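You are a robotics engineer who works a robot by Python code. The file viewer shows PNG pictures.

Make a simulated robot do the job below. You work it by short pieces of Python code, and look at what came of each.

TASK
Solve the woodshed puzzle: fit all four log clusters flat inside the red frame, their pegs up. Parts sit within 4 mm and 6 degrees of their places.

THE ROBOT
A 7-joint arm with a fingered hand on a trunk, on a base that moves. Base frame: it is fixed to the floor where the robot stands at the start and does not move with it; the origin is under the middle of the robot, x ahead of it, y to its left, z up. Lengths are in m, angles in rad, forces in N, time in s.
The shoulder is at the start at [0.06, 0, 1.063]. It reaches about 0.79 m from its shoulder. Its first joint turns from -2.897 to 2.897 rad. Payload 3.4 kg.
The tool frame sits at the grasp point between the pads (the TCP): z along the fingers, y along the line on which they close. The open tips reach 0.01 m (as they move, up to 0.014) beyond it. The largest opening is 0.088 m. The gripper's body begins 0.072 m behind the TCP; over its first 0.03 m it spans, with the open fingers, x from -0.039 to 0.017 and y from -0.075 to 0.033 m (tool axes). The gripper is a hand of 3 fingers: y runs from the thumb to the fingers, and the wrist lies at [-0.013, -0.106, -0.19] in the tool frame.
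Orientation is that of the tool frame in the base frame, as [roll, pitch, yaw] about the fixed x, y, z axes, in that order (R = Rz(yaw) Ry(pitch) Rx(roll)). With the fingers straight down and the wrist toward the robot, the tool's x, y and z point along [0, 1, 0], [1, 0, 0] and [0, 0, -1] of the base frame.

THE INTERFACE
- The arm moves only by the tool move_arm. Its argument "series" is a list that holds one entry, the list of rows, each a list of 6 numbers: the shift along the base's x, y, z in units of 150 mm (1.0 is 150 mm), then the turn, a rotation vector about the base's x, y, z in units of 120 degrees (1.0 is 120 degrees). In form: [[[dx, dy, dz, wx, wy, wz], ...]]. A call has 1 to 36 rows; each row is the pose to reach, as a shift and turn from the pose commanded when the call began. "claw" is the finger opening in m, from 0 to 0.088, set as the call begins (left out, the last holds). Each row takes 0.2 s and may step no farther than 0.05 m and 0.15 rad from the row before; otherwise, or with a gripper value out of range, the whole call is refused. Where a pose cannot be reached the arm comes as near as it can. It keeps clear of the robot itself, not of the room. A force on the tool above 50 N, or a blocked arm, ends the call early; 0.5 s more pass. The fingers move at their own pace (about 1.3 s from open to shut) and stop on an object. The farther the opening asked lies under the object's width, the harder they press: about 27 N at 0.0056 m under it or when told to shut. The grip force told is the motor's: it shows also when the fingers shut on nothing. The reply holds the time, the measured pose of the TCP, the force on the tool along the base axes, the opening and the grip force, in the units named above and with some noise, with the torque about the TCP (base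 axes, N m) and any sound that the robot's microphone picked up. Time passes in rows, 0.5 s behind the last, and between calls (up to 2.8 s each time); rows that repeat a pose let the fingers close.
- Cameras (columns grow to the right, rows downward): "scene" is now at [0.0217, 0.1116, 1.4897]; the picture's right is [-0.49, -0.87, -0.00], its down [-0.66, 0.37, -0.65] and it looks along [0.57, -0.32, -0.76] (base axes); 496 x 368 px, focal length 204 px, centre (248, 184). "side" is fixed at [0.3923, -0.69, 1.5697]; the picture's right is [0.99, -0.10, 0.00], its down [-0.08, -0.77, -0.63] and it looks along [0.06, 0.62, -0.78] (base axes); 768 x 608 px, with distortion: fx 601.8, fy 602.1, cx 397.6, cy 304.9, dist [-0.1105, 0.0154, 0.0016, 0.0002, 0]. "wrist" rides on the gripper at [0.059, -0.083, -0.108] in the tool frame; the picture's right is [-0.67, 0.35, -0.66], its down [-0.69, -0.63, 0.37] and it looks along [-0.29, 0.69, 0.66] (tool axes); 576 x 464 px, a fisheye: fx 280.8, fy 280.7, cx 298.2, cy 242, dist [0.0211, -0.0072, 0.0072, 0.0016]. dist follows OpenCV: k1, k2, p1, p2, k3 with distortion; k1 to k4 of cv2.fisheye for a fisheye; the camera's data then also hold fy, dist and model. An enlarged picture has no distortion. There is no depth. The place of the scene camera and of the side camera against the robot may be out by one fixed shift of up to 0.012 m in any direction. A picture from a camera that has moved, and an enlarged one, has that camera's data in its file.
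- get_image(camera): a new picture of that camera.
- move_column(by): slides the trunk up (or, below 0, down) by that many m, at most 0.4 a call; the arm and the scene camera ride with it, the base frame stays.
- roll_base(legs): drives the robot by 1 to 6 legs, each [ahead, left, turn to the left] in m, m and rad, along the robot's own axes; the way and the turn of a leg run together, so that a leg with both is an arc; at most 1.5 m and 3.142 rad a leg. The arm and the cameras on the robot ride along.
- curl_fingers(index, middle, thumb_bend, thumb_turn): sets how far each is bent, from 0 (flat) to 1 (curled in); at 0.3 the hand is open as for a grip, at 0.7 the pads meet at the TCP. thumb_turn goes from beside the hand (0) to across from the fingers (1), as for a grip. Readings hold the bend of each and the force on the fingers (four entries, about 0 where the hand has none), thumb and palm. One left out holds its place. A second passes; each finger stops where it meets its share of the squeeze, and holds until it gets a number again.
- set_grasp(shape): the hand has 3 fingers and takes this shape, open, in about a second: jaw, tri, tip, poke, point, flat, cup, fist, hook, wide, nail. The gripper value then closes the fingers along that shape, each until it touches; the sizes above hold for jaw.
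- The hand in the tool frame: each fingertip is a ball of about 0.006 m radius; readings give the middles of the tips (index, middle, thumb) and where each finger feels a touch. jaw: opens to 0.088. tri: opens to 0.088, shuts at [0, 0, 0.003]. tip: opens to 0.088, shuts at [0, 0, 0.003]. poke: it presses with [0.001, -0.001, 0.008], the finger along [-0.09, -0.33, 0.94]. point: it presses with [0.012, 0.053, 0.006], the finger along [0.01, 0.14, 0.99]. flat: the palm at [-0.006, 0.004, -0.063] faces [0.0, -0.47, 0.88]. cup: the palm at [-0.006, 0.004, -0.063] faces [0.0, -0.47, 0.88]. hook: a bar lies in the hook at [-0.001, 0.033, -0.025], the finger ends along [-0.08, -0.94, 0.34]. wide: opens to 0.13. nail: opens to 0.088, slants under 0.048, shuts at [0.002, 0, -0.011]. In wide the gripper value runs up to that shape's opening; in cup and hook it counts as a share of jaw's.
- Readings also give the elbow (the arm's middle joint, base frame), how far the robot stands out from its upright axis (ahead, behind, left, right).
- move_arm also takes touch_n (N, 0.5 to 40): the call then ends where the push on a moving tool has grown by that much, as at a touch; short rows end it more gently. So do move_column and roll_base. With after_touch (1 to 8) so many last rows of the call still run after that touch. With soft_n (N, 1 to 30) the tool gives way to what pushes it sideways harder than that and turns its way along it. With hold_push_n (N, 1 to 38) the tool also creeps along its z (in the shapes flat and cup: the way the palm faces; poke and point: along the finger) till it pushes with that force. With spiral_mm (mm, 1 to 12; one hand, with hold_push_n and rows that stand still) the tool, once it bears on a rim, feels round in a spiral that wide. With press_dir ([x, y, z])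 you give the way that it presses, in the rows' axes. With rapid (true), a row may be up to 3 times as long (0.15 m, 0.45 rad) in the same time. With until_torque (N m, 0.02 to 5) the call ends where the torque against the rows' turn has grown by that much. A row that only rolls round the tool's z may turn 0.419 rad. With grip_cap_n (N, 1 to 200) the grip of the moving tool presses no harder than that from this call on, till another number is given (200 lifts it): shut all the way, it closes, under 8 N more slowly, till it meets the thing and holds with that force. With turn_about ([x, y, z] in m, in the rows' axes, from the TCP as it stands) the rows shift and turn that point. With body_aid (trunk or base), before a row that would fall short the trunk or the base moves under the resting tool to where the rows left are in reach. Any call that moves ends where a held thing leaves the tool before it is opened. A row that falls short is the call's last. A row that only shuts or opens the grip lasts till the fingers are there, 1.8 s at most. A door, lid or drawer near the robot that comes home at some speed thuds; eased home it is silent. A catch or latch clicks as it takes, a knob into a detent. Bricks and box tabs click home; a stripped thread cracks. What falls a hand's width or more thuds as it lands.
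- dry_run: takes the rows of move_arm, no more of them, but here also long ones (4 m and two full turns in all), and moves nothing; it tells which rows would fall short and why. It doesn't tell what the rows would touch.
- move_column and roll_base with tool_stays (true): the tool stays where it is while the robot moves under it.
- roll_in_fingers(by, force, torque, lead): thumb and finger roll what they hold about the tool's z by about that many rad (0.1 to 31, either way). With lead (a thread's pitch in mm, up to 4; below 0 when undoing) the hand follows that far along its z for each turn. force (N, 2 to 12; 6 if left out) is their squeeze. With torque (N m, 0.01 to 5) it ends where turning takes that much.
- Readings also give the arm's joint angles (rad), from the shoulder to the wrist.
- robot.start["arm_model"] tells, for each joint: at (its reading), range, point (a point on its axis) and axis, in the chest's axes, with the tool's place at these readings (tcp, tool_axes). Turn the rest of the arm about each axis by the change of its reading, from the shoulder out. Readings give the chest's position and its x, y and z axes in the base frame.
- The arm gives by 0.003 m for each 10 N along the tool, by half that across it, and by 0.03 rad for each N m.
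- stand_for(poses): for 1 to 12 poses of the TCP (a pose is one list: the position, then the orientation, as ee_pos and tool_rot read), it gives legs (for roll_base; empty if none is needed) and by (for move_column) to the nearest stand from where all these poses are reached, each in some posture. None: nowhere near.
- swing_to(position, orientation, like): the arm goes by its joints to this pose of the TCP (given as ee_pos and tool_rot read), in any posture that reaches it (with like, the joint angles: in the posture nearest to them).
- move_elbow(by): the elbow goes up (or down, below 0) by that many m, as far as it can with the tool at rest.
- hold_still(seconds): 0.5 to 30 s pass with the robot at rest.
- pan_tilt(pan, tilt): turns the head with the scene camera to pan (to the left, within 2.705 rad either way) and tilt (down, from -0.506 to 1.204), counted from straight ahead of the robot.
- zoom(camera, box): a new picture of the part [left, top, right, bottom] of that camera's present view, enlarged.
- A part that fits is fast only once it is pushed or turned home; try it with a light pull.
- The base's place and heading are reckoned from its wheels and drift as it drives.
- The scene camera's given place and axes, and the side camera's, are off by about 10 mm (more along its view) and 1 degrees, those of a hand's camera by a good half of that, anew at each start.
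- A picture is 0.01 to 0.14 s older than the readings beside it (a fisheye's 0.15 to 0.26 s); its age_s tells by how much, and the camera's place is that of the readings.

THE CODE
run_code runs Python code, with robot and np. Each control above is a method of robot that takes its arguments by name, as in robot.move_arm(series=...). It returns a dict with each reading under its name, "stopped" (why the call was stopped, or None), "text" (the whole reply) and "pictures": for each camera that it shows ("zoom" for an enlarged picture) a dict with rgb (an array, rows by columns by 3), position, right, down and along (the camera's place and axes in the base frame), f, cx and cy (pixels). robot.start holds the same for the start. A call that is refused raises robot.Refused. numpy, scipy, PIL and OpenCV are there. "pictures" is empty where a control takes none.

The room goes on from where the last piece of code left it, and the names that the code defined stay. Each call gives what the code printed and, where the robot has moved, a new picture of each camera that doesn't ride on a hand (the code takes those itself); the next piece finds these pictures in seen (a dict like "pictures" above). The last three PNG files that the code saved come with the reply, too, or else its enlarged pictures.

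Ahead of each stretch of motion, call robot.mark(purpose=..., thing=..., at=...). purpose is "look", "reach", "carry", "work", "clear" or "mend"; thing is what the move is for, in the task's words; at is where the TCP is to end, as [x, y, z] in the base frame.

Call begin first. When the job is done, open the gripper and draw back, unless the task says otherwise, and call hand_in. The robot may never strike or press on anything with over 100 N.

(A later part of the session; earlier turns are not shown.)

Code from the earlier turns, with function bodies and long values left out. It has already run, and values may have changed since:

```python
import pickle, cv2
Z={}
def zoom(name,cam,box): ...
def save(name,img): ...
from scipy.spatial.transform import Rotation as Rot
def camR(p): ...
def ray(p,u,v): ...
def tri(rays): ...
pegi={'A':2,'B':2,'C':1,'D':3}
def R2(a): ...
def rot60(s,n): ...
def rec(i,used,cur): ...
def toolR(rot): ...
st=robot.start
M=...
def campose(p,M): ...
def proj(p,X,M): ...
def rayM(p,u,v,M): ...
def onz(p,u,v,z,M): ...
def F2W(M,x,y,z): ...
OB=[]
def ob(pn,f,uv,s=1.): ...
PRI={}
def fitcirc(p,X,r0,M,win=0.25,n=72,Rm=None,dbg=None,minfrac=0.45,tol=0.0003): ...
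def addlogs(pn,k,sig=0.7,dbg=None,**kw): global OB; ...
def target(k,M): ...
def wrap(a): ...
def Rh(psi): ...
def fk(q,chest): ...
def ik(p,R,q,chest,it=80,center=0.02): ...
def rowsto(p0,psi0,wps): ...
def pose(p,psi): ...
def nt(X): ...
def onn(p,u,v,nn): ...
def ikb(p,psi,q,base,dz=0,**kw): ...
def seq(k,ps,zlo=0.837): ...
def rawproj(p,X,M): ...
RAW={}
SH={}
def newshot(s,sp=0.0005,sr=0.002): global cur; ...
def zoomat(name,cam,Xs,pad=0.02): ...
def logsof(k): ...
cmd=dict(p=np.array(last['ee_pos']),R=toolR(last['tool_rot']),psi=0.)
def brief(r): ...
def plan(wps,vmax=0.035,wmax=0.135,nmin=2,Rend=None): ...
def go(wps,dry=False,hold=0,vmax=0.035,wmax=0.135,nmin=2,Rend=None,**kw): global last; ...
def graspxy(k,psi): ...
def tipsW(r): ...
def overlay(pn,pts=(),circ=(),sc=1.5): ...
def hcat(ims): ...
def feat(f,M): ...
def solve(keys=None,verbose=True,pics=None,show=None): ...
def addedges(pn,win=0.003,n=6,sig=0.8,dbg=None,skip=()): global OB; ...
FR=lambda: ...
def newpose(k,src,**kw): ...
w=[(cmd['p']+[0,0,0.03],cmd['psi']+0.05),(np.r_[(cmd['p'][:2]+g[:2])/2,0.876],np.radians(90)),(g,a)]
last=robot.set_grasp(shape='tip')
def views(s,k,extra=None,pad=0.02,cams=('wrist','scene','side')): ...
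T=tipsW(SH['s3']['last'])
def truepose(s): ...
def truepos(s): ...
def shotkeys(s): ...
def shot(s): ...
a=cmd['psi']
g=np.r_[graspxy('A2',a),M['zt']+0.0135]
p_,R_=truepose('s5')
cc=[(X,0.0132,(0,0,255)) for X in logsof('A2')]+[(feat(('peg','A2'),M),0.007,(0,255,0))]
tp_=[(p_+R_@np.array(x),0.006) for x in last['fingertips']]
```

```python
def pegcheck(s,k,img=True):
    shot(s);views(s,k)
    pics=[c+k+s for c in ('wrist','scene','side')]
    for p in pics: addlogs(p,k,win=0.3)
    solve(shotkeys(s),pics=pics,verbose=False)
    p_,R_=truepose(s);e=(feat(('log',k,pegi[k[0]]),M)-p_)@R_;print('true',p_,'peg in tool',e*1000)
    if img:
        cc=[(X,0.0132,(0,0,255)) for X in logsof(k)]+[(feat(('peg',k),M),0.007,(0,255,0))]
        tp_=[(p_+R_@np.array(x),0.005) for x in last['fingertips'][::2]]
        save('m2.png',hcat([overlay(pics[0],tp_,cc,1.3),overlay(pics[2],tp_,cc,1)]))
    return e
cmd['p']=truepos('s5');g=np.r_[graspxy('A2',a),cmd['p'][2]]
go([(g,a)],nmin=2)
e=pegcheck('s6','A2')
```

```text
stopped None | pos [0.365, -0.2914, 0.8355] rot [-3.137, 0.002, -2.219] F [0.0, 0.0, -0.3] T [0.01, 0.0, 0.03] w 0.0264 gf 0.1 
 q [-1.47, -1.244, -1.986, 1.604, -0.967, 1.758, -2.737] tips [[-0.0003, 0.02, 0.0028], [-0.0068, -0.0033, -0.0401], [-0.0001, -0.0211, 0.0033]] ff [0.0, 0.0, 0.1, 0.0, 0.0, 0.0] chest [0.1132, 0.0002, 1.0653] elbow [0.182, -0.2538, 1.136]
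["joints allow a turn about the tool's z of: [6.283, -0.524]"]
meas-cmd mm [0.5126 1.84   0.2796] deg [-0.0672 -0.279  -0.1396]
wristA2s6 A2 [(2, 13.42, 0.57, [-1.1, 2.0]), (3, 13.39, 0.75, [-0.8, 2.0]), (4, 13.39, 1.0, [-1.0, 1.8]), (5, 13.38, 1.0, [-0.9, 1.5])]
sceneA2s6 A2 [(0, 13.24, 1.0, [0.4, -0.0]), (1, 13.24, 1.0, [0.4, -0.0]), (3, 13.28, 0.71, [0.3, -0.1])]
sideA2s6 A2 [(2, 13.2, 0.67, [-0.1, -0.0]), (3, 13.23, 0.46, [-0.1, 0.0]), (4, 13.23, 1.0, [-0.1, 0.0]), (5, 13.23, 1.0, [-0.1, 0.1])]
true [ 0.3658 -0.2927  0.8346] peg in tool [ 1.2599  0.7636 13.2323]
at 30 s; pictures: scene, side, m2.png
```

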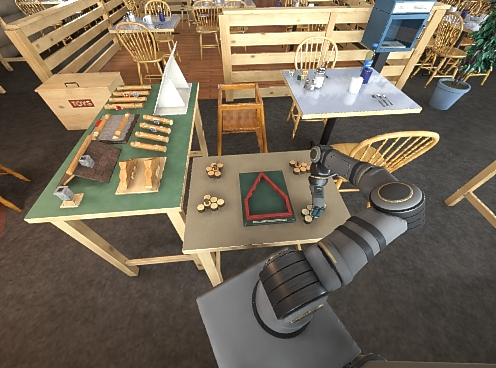

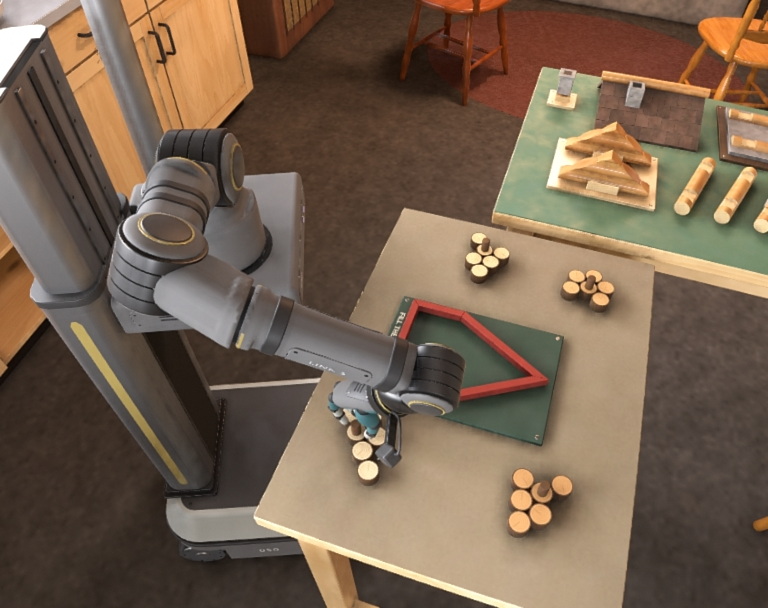

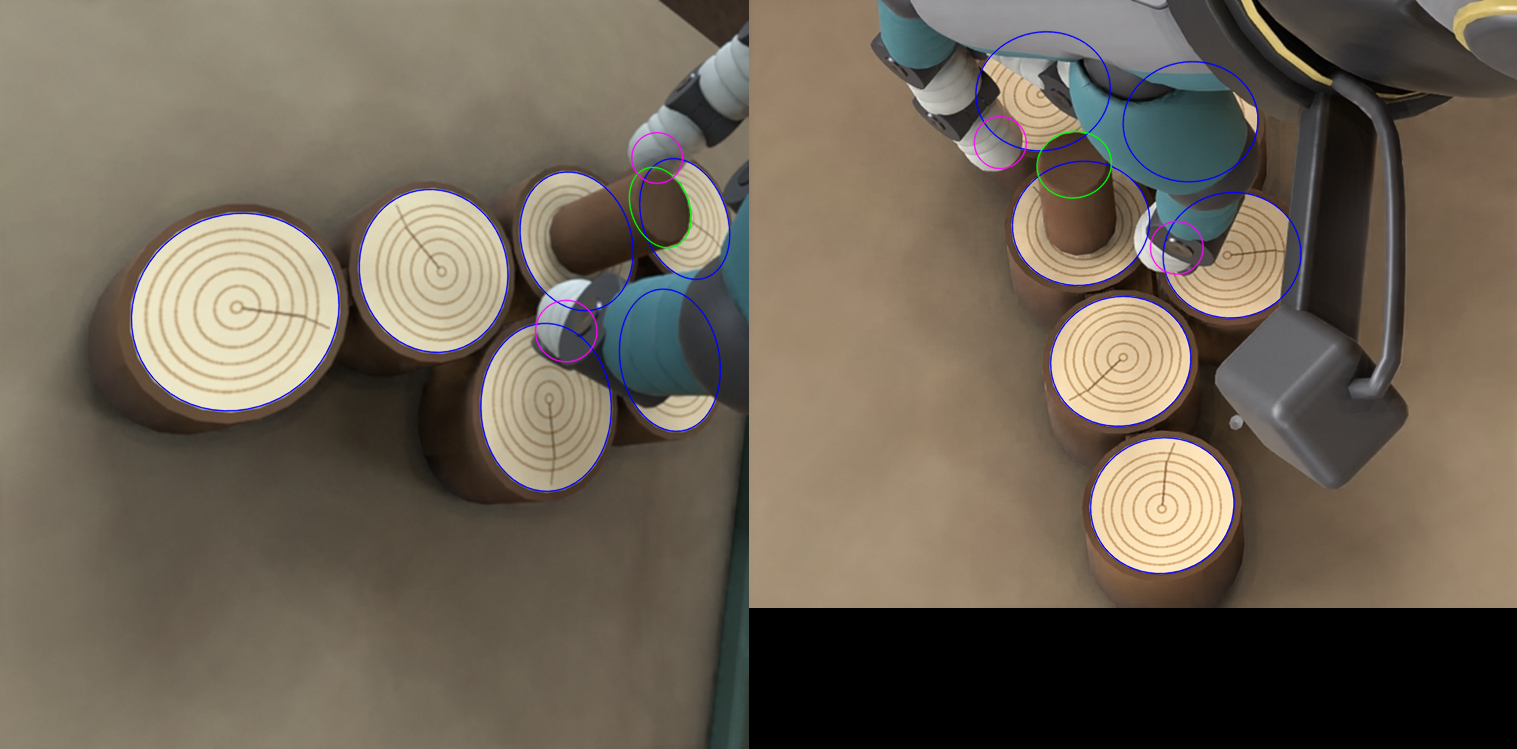

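```python
last=robot.move_arm(series=[[[0]*6]],claw=0.0,grip_cap_n=5);brief(last)
e=pegcheck('s7','A2')
```

```text
stopped None | pos [0.365, -0.2914, 0.8357] rot [-3.139, 0.002, -2.219] F [-0.6, 0.3, 0.5] T [0.01, -0.02, 0.01] w 0.0053 gf 4.7 
 q [-1.47, -1.244, -1.986, 1.604, -0.967, 1.758, -2.737] tips [[0.0003, 0.0103, 0.0043], [-0.0063, -0.0029, -0.0438], [0.0003, -0.0121, 0.0027]] ff [5.4, 0.1, 0.1, 0.1, 5.3, 0.0] chest [0.1132, 0.0002, 1.0654] elbow [0.182, -0.2538, 1.136]
['mean force: [-0.04, -0.07, 0.33]', 'touch: [[0.0002, 0.0066, 0.0038], -, [0.0015, -0.0072, 0.0031]]', "joints allow a turn about the tool's z of: [6.283, -0.524]"]
wristA2s7 A2 [(1, 13.42, 0.56, [-1.0, 0.9]), (2, 13.5, 0.57, [-1.5, 1.3]), (3, 13.39, 1.0, [-1.6, 0.5]), (4, 13.37, 1.0, [-2.2, 0.8]), (5, 13.36, 1.0, [-2.8, 0.5])]
sceneA2s7 A2 [(0, 13.24, 1.0, [0.4, -0.1]), (1, 13.23, 1.0, [0.1, -0.8]), (2, 13.12, 0.6, [-0.3, -0.1]), (3, 13.22, 0.64, [-0.5, -0.9])]
sideA2s7 A2 [(2, 13.23, 0.57, [-0.8, -0.3]), (3, 13.23, 0.71, [-1.0, -0.9]), (4, 13.24, 1.0, [-1.5, -0.4]), (5, 13.24, 1.0, [-2.2, -0.5])]
true [ 0.3665 -0.2917  0.8348] peg in tool [ 2.4387  0.7652 13.4373]
at 32 s; pictures: scene, side, m2.png
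```

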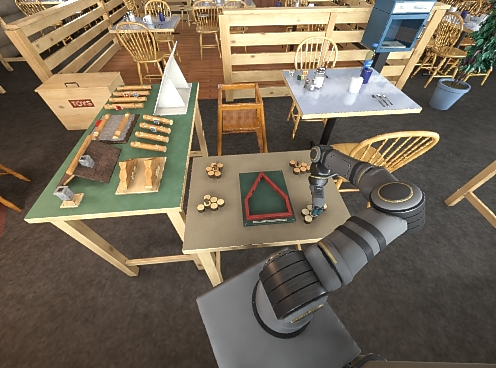

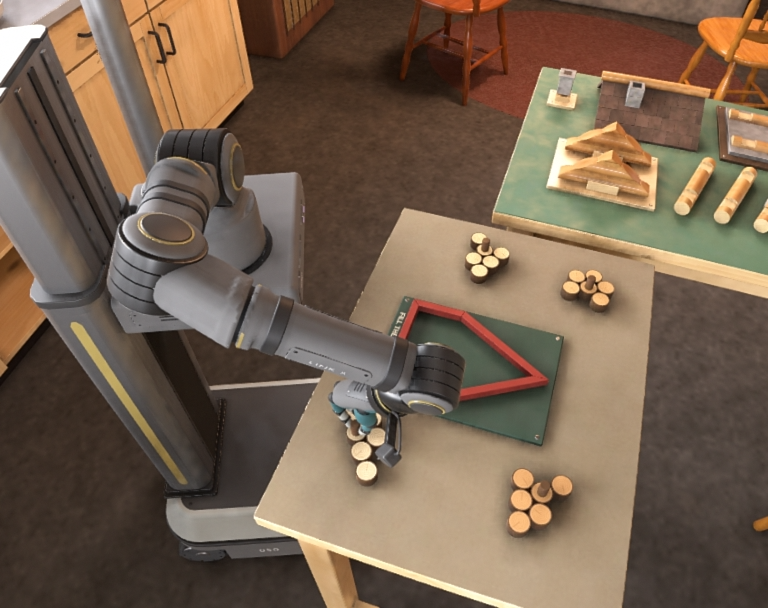

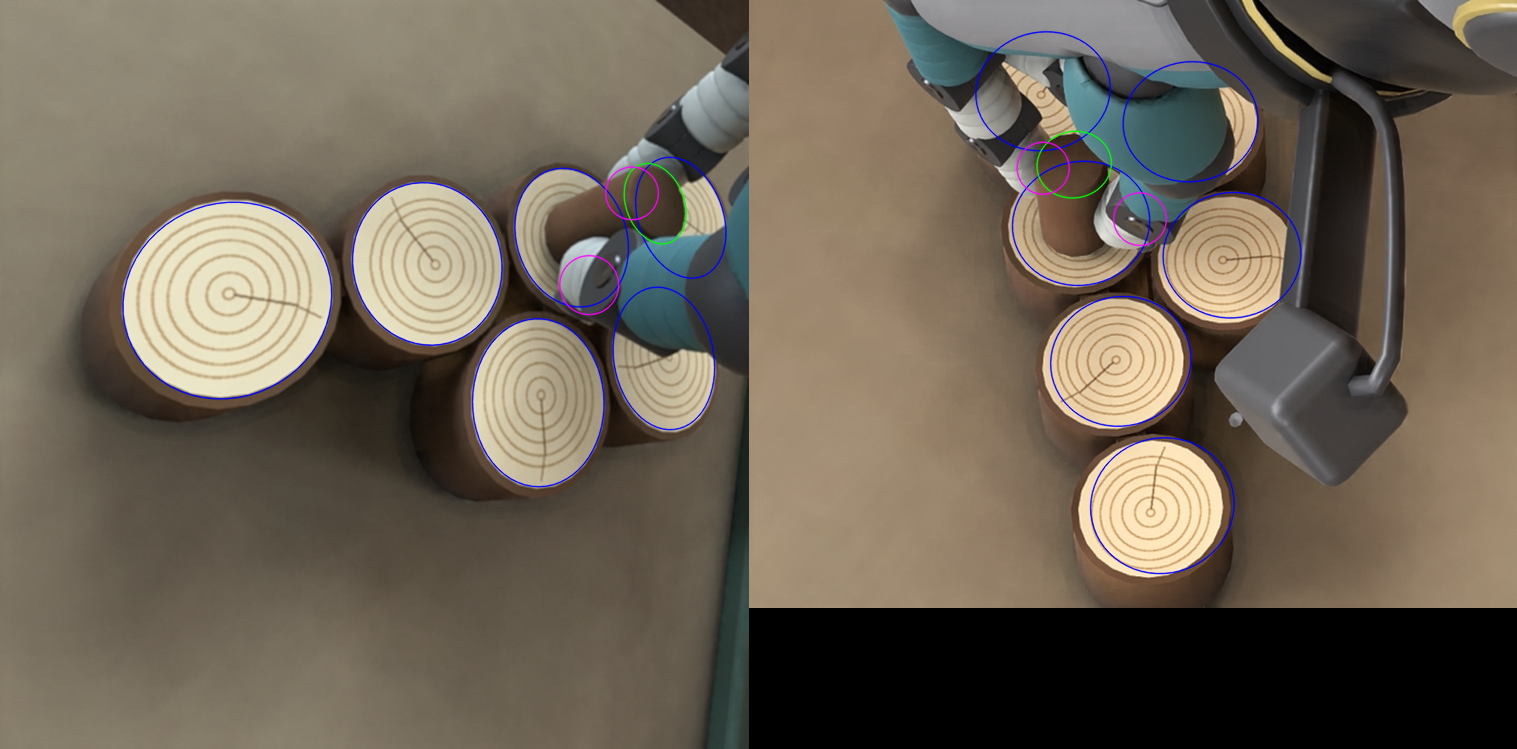

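```python
T=np.r_[target('A',M)[0],0]
robot.mark(purpose='carry',thing='log cluster (near right)',at=[T[0],T[1],0.843])
go([(cmd['p']+[0,0,0.032],a)],vmax=0.009)
def heldfit(s,k,rel,img=True,frame=True,win=0.35,others=()):
    """rel=(pos of peg-log top in tool frame, rotation in tool frame). Fits the 6-dof pose of the held cluster."""
    global OB
    shot(s);h=k+'h'+s
    p_,R_=np.array(last['ee_pos'])+corr,toolR(last['tool_rot'])
    X=p_+R_@rel[0];Rw=R_@rel[1];z=Rw[:,2];rv=np.cross([0,0,1],z);Rz=Rot.from_rotvec(-rv).as_matrix()@Rw
    M.update({h+'x':X[0],h+'y':X[1],h+'z':X[2],h+'rx':rv[0],h+'ry':rv[1],h+'a':np.arctan2(Rz[1,0],Rz[0,0])})
    for i in range(3): M['wrist'+s+str(i)]=corr[i]
    L=lambda: np.array([feat(('hlog',h,i),M) for i in range(6)])
    pics=[];fp=[]
    for c in('wrist','scene','side'):
        if zoomat(c+h,c,L(),0.022) is not None: pics.append(c+h)
    if frame:
        for c in('wrist','scene'):
            if zoomat(c+'F'+s,c,FR(),0.01) is not None: fp.append(c+'F'+s);addedges(c+'F'+s,win=0.004)
    for kk in others:
        for c in('wrist','scene'):
            if zoomat(c+kk+s,c,logsof(kk),0.02) is not None: fp.append(c+kk+s);addlogs(c+kk+s,kk,win=0.3)
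    keys=[h+x for x in('x','y','z','rx','ry','a')]+shotkeys(s)
    for it in range(2):
        OB=[o for o in OB if not(o[1][0]=='hlog' and o[1][1]==h)];cnt={}
        Rm=Rot.from_rotvec([M[h+'rx'],M[h+'ry'],0]).as_matrix()
        for p in pics:
            cnt[p]=[]
            for i,X in enumerate(L()):
                r=fitcirc(Z[p],X,0.0132,M,win=win if it==0 else 0.15,Rm=Rm)
                if r is not None: ob(p,('hlog',h,i),r[0],0.7*(1 if r[2]>0.75 else 2));cnt[p].append(i)
        r=solve(keys,pics=pics+fp,verbose=(it==1),show='wrist'+s)
    print(cnt)
    p_,R_=truepose(s);X=np.array([M[h+c] for c in 'xyz']);Rw=Rot.from_rotvec([M[h+'rx'],M[h+'ry'],0]).as_matrix()@Rot.from_rotvec([0,0,M[h+'a']]).as_matrix()
    rel=((X-p_)@R_,R_.T@Rw)
    print('true tcp',p_,'peg-log top',X,'yaw',np.degrees(M[h+'a']),'tilt deg',np.degrees([M[h+'rx'],M[h+'ry']]),'in tool',rel[0]*1000,'tilt in tool',np.degrees(R_.T@[M[h+'rx'],M[h+'ry'],0]))
    if img:
        cc=[(X,0.0132,(0,0,255)) for X in L()]
        save('m2.png',hcat([overlay(pics[0],[],cc,1.2),overlay(pics[-1],[],cc,1.1)]))
    return h,rel
def relof(k,s):
    p_,R_=truepose(s);return ((feat(('log',k,pegi[k[0]]),M)-p_)@R_,R_.T@Rot.from_rotvec([0,0,M[k+'a']]).as_matrix())
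corr=truepos('s7')-np.array(SH['s7']['last']['ee_pos'])
h,rel=heldfit('s8','A',relof('A2','s7'))
```

```text
stopped None | pos [0.3652, -0.2922, 0.8675] rot [-3.137, 0.002, -2.219] F [0.2, 0.2, -0.6] T [0.02, -0.01, 0.02] w 0.0051 gf 4.5 
 q [-1.457, -1.164, -1.955, 1.607, -0.901, 1.799, -2.752] tips [[0.0003, 0.0103, 0.0043], [-0.0068, -0.003, -0.0468], [0.0003, -0.0121, 0.0027]] ff [5.4, 0.0, 0.0, 0.1, 5.2, 0.0] chest [0.1131, -0.0001, 1.0636] elbow [0.1786, -0.2458, 1.1561]
['touch: [[0.0017, 0.0053, 0.0048], -, [0.0012, -0.0067, 0.0037]]', "joints allow a turn about the tool's z of: [6.283, -0.524]"]
meas-cmd mm [0.7126 1.04   0.2796] deg [-0.0672 -0.279  -0.1396]
wristFs8 {'inb0': (5, -1.18), 'in3': (4, 1.47), 'outb3': (6, -1.46), 'inb4': (1, 2.94), 'out4': (3, -2.71)}
sceneFs8 {'in0': (6, -0.13), 'outb0': (6, 0.29), 'inb1': (6, -0.27), 'out1': (6, 0.26), 'inb2': (6, -0.12), 'out2': (6, 0.09), 'inb3': (6, 0.08), 'out3': (6, -0.0), 'in4': (6, 0.2), 'outb4': (4, -0.28)}
rms 0.26413901627940317
Ahs8x=0.3637(0.1), Ahs8y=-0.2951(0.2), Ahs8z=0.8521(0.3), Ahs8rx=0.0057(6.1), Ahs8ry=-0.0006(8.8), Ahs8a=0.7071(2.0), wrists80=-0.0016(0.4), wrists81=-0.0000(0.2), wrists82=-0.0015(0.4), wrists83=-0.0001(1.7), wrists84=0.0029(2.4), wrists85=-0.0007(1.1)
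0 outliers []
{'wristAhs8': [1, 2, 3, 4, 5], 'sceneAhs8': [0, 1, 2, 3], 'sideAhs8': [2, 3, 4, 5]}
true tcp [ 0.3634 -0.2922  0.8661] peg-log top [ 0.3637 -0.2951  0.8521] yaw 40.51251981686511 tilt deg [ 0.3247 -0.0336] in tool [ 2.0861 -1.9737 14.0023] tilt in tool [-0.1695 -0.279   0.0007]
at 33 s; pictures: scene, side, m2.png
```

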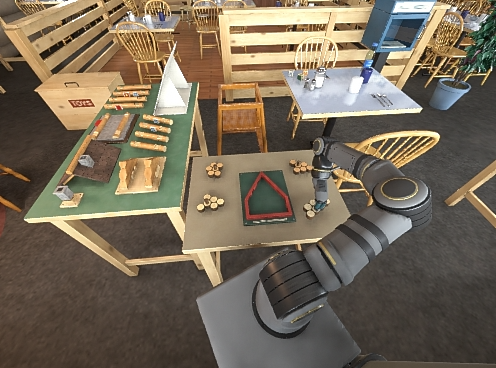

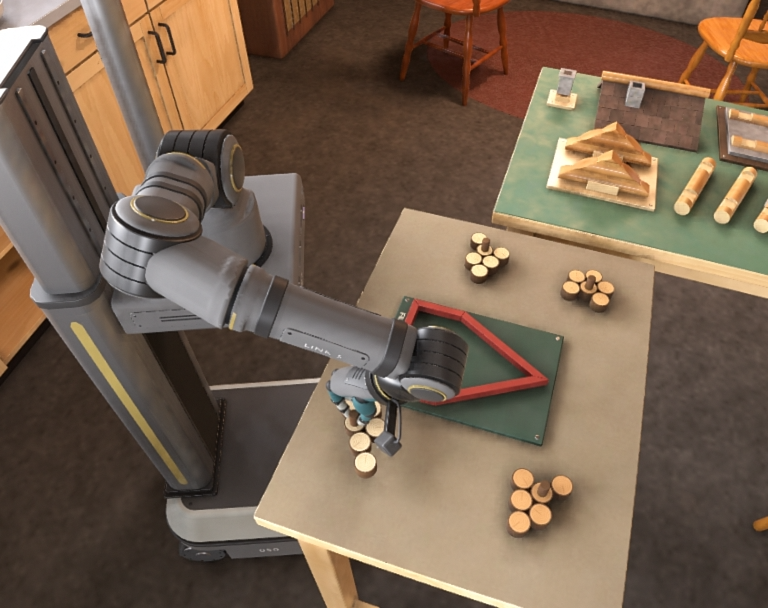

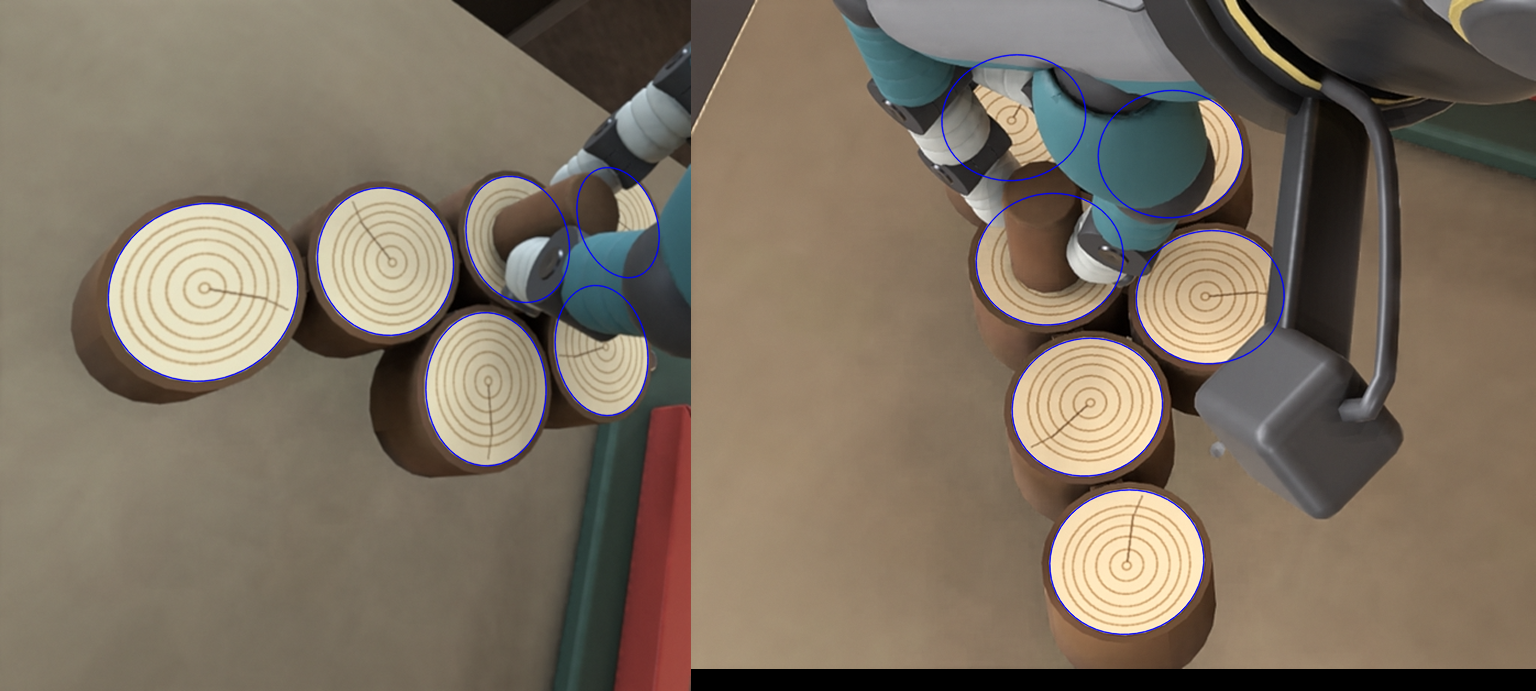

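```python
w0=st['pictures']['wrist'];Rtc=toolR(st['tool_rot']).T@camR(w0);ptc=toolR(st['tool_rot']).T@(w0['position']-np.array(st['ee_pos']));print(ptc)
def tcpfrom(p):
    R=camR(p)@Rtc.T;return p['position']-R@ptc,R
for s in SH:
    p,R=tcpfrom(SH[s]['raw']['wrist']);l=SH[s]['last']
    zs=[Z[k]['position'] for k in Z if Z[k].get('shot')==s and Z[k]['cam']=='wrist']
    print(s,(p-np.array(l['ee_pos']))*1000,np.degrees(Rot.from_matrix(R@toolR(l['tool_rot']).T).as_rotvec()),np.ptp(zs,axis=0)*1000,np.array([M['wrist'+s+str(i)] for i in range(6)])*1000)
ims=[cv2.resize(SH[s]['raw']['wrist']['rgb'][220:400,130:380],None,fx=2.5,fy=2.5,interpolation=cv2.INTER_CUBIC) for s in('s6','s7','s8')]
for im in ims: im[::50,:]=255;im[:,::50]=255
save('m1.png',hcat(ims))
```

```text
[ 0.0592 -0.0826 -0.1097]
s1 [ 0.1553 -0.6272 -0.0048] [-0.043  -0.0586 -0.0547] [0. 0. 0.] [ 2.8574  0.2659 -0.6202 -1.19    3.1954  0.996 ]
s2 [-0.3852 -1.042  -1.5067] [-0.0482 -0.2265 -0.0821] [0. 0. 0.] [-0.5327 -0.466   1.3584  2.6646  0.8991 -0.351 ]
s3 [-0.0223 -0.5903  0.0962] [-0.0133 -0.1966 -0.154 ] [0. 0. 0.] [-0.9286  0.1499 -0.0318  0.7566  0.8275  0.9374]
s4 [ 0.577  -2.4452  0.0076] [ 0.2049 -0.0248  0.1602] [0. 0. 0.] [ 0.8854  0.9027 -0.3079 -0.3491 -0.3419 -1.3054]
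s5 [0.6468 0.2831 1.83  ] [0.2585 0.0351 0.1102] [0. 0. 0.] [ 1.7473 -0.3089 -0.1012 -0.3161 -1.5581 -0.4265]
s6 [ 0.2612 -0.2817 -0.2253] [0.1382 0.062  0.1162] [0. 0. 0.] [ 0.6645 -1.0942 -0.7633 -1.5909 -0.828  -0.27  ]
s7 [ 0.2173 -0.2549 -0.1896] [ 0.0857 -0.0149  0.1254] [0. 0. 0.] [ 2.567   0.0308 -0.9119  0.5543 -2.3969 13.9555]
s8 [ 2.4267 -1.7754 -0.4217] [0.1868 0.1029 0.0903] [0. 0. 0.] [-1.5809 -0.0199 -1.5289 -0.1392  2.8916 -0.7281]
at 33 s; pictures: m1.png
```

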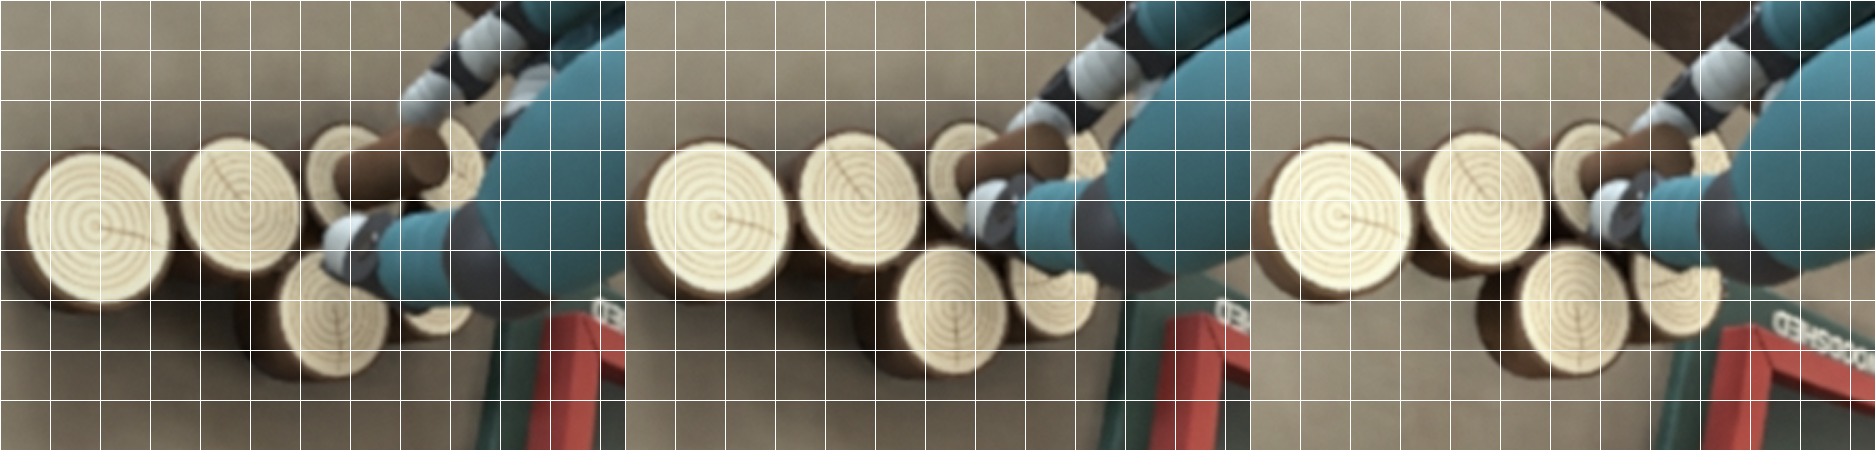

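```python
def truepose(s):
    w=SH[s]['raw']['wrist'];p,R=tcpfrom(w);e=np.array([M['wrist'+s+str(i)] for i in range(6)]);o=np.array(w['position']);Q=Rot.from_rotvec(e[3:]).as_matrix()
    return o+e[:3]+Q@(p-o),Q@R
for s in ['s2','s3','s4','s5','s6','s8']: print(s,truepos(s),tcpfrom(SH[s]['raw']['wrist'])[0])
def heldpose(h):
    return np.array([M[h+c] for c in 'xyz']),Rot.from_rotvec([M[h+'rx'],M[h+'ry'],0]).as_matrix()@Rot.from_rotvec([0,0,M[h+'a']]).as_matrix()
def relh(h,s):
    p_,R_=truepose(s);X,Rw=heldpose(h);return ((X-p_)@R_,R_.T@Rw)
rel=relh(h,'s8');print(rel[0]*1000)
def toplace(h,s,k,z,du=0,dv=0):
    """tool pose (in command coordinates) that puts the held cluster over its place, log tops at height z"""
    p_,R_=truepose(s);X,Rw=heldpose(h);xy,ta=target(k,M);xy=xy+R2(M['fa'])@[du,dv]
    dpsi=wrap(ta-M[h+'a']);cmd['p']=p_.copy()
    return np.r_[xy,z]-Rot.from_rotvec([0,0,dpsi]).apply(X-p_),cmd['psi']+dpsi
HL=0.020
g,a=toplace(h,'s8','A',M['zf']+HL+0.006);print(g,np.degrees(a))
mid=(cmd['p']+g)/2;mid[2]=0.878
robot.mark(purpose='carry',thing='log cluster (near right)',at=[g[0],g[1],0.843])
go([(mid,(cmd['psi']+a)/2),(g,a)],wmax=0.125)
corr=np.zeros(3)
h,rel=heldfit('s9','A',rel)
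def placeerr(h,k):
    xy,ta=target(k,M);e=R2(M['fa']).T@(np.array([M[h+'x'],M[h+'y']])-xy)
    print('place error u,v mm',e*1000,'deg',np.degrees(wrap(M[h+'a']-ta)))
placeerr(h,'A')
```

```text
s2 [ 0.4051 -0.3353  0.8894] [ 0.4057 -0.335   0.8881]
s3 [ 0.4033 -0.3377  0.8332] [ 0.4044 -0.338   0.8333]
s4 [ 0.3666 -0.2928  0.8735] [ 0.3656 -0.2937  0.8738]
s5 [ 0.3638 -0.2952  0.8371] [ 0.3618 -0.2949  0.8372]
s6 [ 0.366  -0.2929  0.8343] [ 0.3653 -0.2917  0.8353]
s8 [ 0.3658 -0.294   0.8656] [ 0.3676 -0.294   0.8671]
[ 2.1542  0.9879 13.5669]
[ 0.5827 -0.1906  0.8624] -10.823114412770185
stopped None | pos [0.5814, -0.1884, 0.8643] rot [-3.141, -0.003, 1.38] F [0.4, 0.3, 0.6] T [0.01, -0.02, 0.02] w 0.0051 gf 5.1 
 q [-2.091, -0.506, -2.578, 2.077, -0.131, 0.03, -0.307] tips [[0.0003, 0.0103, 0.0043], [-0.0068, -0.003, -0.0468], [0.0003, -0.0121, 0.0027]] ff [5.3, 0.0, 0.0, 0.0, 5.2, 0.0] chest [0.1143, 0.001, 1.0629] elbow [0.2643, -0.1234, 1.2768]
['touch: [[0.001, 0.0071, 0.0035], -, [0.001, -0.007, 0.0028]]', "joints allow a turn about the tool's z of: [0.0, -3.142]"]
meas-cmd mm [-1.2925  2.248   1.8934] deg [ 0.1752  0.0009 -0.1087]
wristFs9 {'inb0': (6, 0.57), 'out0': (5, -0.15), 'out1': (6, 0.66), 'inb2': (2, -2.33), 'out2': (1, 2.36), 'inb3': (6, -1.32)}
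sceneFs9 {'in0': (6, 0.07), 'outb0': (6, 0.13), 'inb1': (1, -0.15), 'out1': (4, 0.16), 'inb2': (4, -0.2), 'out2': (5, 0.17), 'inb3': (6, -0.06), 'out3': (6, 0.13), 'in4': (6, 0.22), 'outb4': (4, -0.28)}
rms 0.4301766304129232
Ahs9x=0.5811(0.1), Ahs9y=-0.1851(0.1), Ahs9z=0.8497(0.2), Ahs9rx=-0.0099(3.4), Ahs9ry=0.0018(5.5), Ahs9a=-1.9893(1.9), wrists90=-0.0012(0.4), wrists91=0.0022(0.5), wrists92=-0.0019(0.4), wrists93=-0.0037(2.9), wrists94=0.0032(2.6), wrists95=0.0044(2.0)
0 outliers []
{'wristAhs9': [1, 2, 3, 4, 5], 'sceneAhs9': [1, 2, 3, 4, 5], 'sideAhs9': [0, 1, 2, 3, 4, 5]}
true tcp [ 0.58   -0.1874  0.8629] peg-log top [ 0.5811 -0.1851  0.8497] yaw -113.97657215960002 tilt deg [-0.5662  0.1041] in tool [ 2.6021  0.6082 13.2005] tilt in tool [-0.0035 -0.5757  0.0014]
place error u,v mm [-2.1941 -4.2238] deg -0.6659775636949528
at 38 s; pictures: scene, side, m2.png
```

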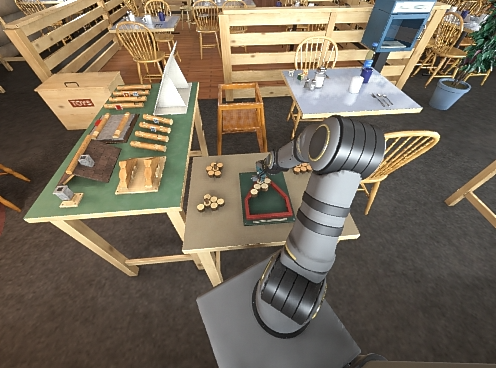

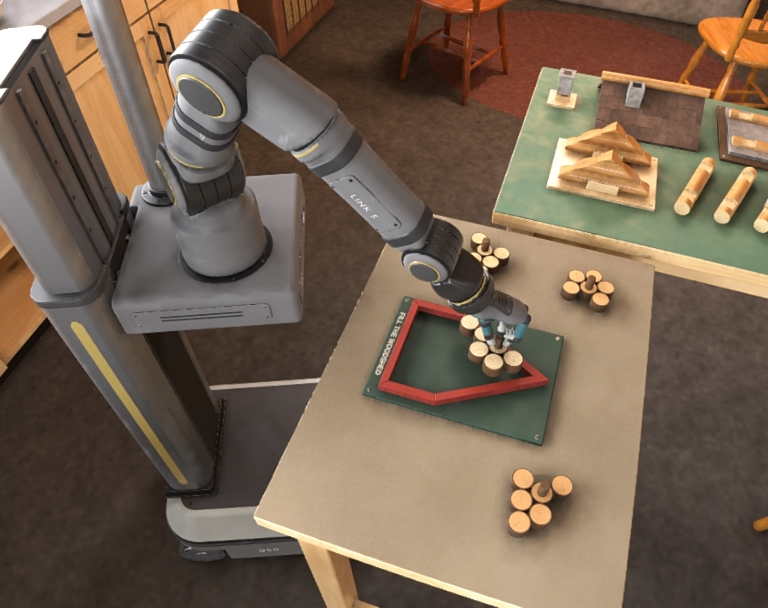

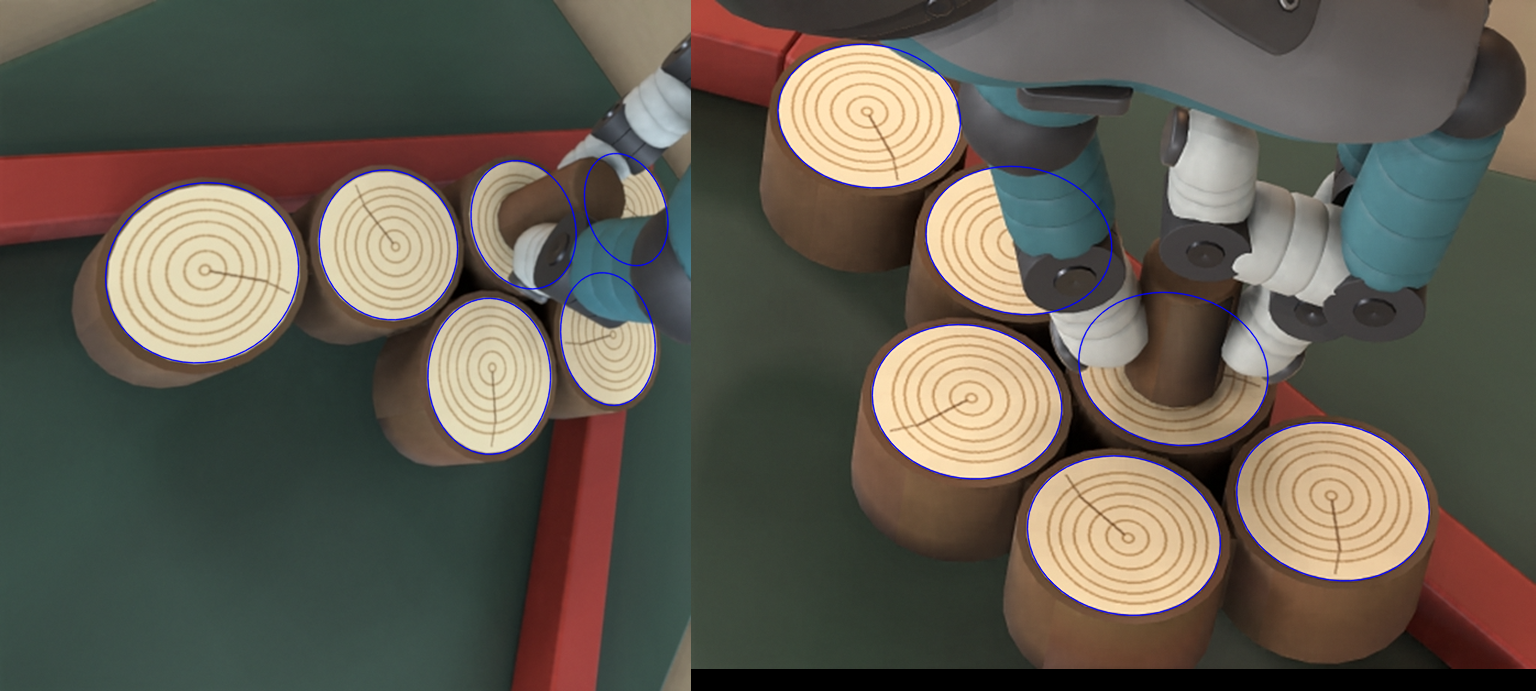

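```python
p=robot.get_image(camera='wrist')['pictures']['wrist'];print(tcpfrom(p)[0],tcpfrom(SH['s9']['raw']['wrist'])[0])
L=[feat(('hlog',h,i),M) for i in range(6)]
cc=[(X,0.0145,(0,0,255)) for X in L]+[(X-[0,0,0.020],0.0145,(0,255,0)) for X in L]
save('m2.png',overlay('side'+h,[],cc,2))
cc=[(X,0.0145,(0,0,255)) for X in logsof('B')]+[(X-[0,0,0.020],0.0145,(0,255,0)) for X in logsof('B')]
save('m3.png',overlay('sideB',[],cc,2)[150:1100,300:1250])
```

```text
[ 0.5813 -0.1896  0.8648] [ 0.5813 -0.1896  0.8648]
at 38 s; pictures: m2.png, m3.png
```

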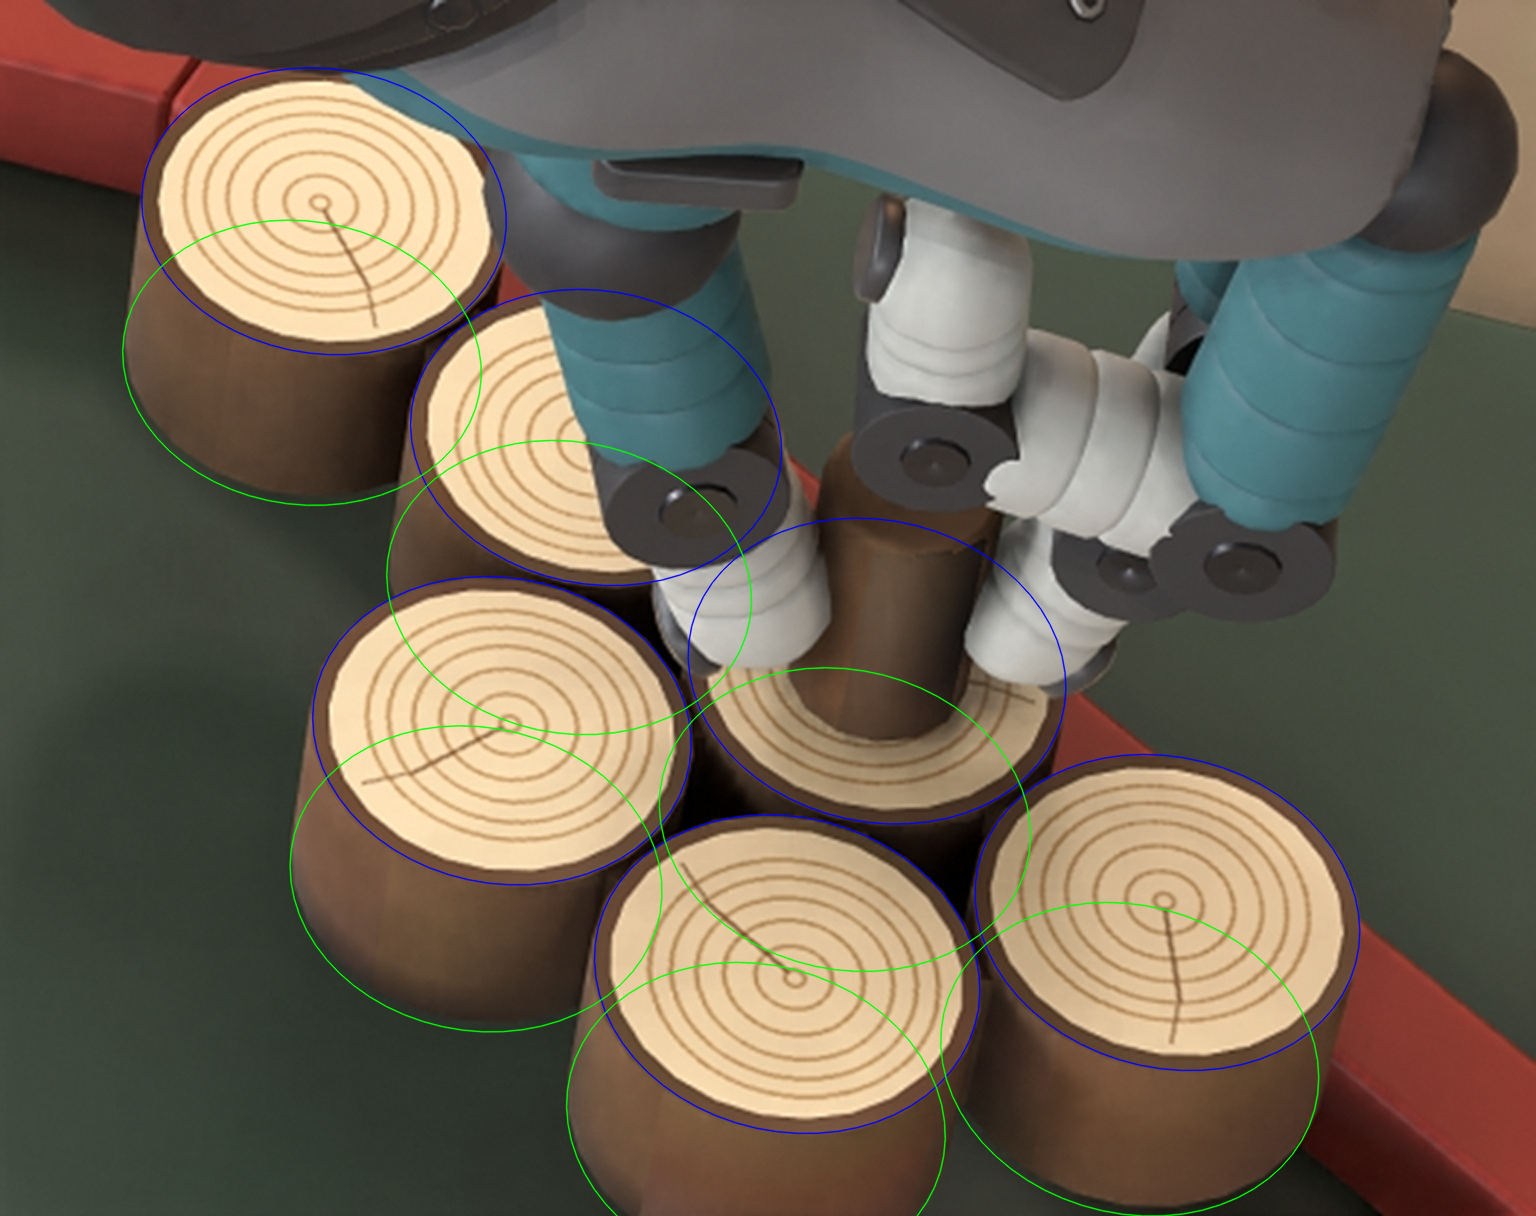

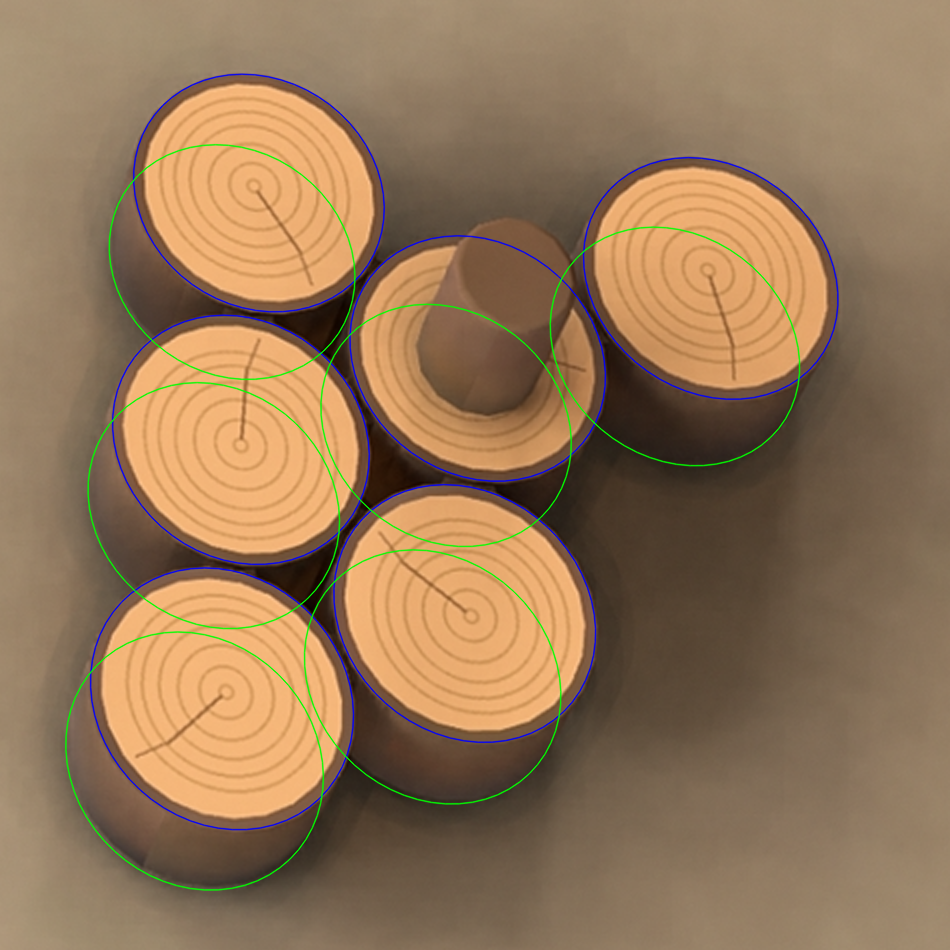

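```python
rel=relh(h,'s9')
g1,a=toplace(h,'s9','A',0.846,dv=-0.0025);g2,_=toplace(h,'s9','A',0.8335,dv=-0.002)
print(cmd['p'],g1,g2,np.degrees(a))
go([(g1,a),(g2,a)],vmax=0.004,touch_n=3)
corr=truepos('s9')-tcpfrom(SH['s9']['raw']['wrist'])[0]
h,rel=heldfit('s10','A',rel);rel=relh(h,'s10');placeerr(h,'A');print(tcpfrom(RAW['wrist'])[0])
```

```text
[ 0.58   -0.1874  0.8629] [ 0.5808 -0.1902  0.8592] [ 0.5812 -0.1904  0.8467] -10.157136849075231
stopped None | pos [0.5833, -0.1907, 0.8484] rot [3.139, -0.006, 1.393] F [0.1, 0.1, -0.3] T [0.04, -0.01, -0.01] w 0.0051 gf 5.3 
 q [-2.082, -0.569, -2.58, 2.054, -0.194, 0.005, -0.291] tips [[0.0003, 0.0103, 0.0043], [-0.0068, -0.003, -0.0468], [0.0003, -0.0121, 0.0027]] ff [5.3, 0.0, 0.1, 0.0, 5.1, 0.0] chest [0.1143, 0.001, 1.0629] elbow [0.2727, -0.1387, 1.2704]
['touch: [[0.0013, 0.0058, 0.0038], -, [0.0006, -0.0074, 0.0032]]', "joints allow a turn about the tool's z of: [0.0, 0.0]"]
meas-cmd mm [ 2.0699 -0.3457  1.6862] deg [ 0.3121 -0.2069 -0.0303]
wristFs10 {'inb0': (6, 0.18), 'out0': (4, -0.12), 'out1': (5, -0.41), 'inb2': (3, 1.21), 'out2': (3, -1.15), 'inb3': (6, 1.14), 'inb4': (5, 0.71)}
sceneFs10 {'in0': (6, -0.09), 'outb0': (6, 0.28), 'inb1': (1, -0.29), 'out1': (3, 0.31), 'inb2': (4, -0.16), 'out2': (5, 0.08), 'inb3': (6, 0.08), 'out3': (6, -0.01), 'in4': (6, 0.28), 'outb4': (4, -0.31)}
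rms 0.18945146306593352
Ahs10x=0.5828(0.1), Ahs10y=-0.1885(0.1), Ahs10z=0.8348(0.2), Ahs10rx=-0.0098(4.2), Ahs10ry=-0.0031(5.8), Ahs10a=-1.9759(2.0), wrists100=-0.0011(0.4), wrists101=0.0015(0.4), wrists102=-0.0003(0.2), wrists103=0.0018(2.1), wrists104=0.0007(2.2), wrists105=0.0003(1.4)
0 outliers []
{'wristAhs10': [1, 2, 3, 4, 5], 'sceneAhs10': [1, 3, 4, 5], 'sideAhs10': [0, 1, 2, 3, 4, 5]}
true tcp [ 0.5813 -0.1907  0.8488] peg-log top [ 0.5828 -0.1885  0.8348] yaw -113.21090305739322 tilt deg [-0.5633 -0.1791] in tool [ 2.3377  1.1026 14.0129] tilt in tool [-0.2743 -0.5236 -0.0008]
place error u,v mm [ 0.2743 -1.2686] deg 0.09969153851184344
[ 0.5824 -0.1924  0.8493]
at 40 s; pictures: scene, side, m2.png
```

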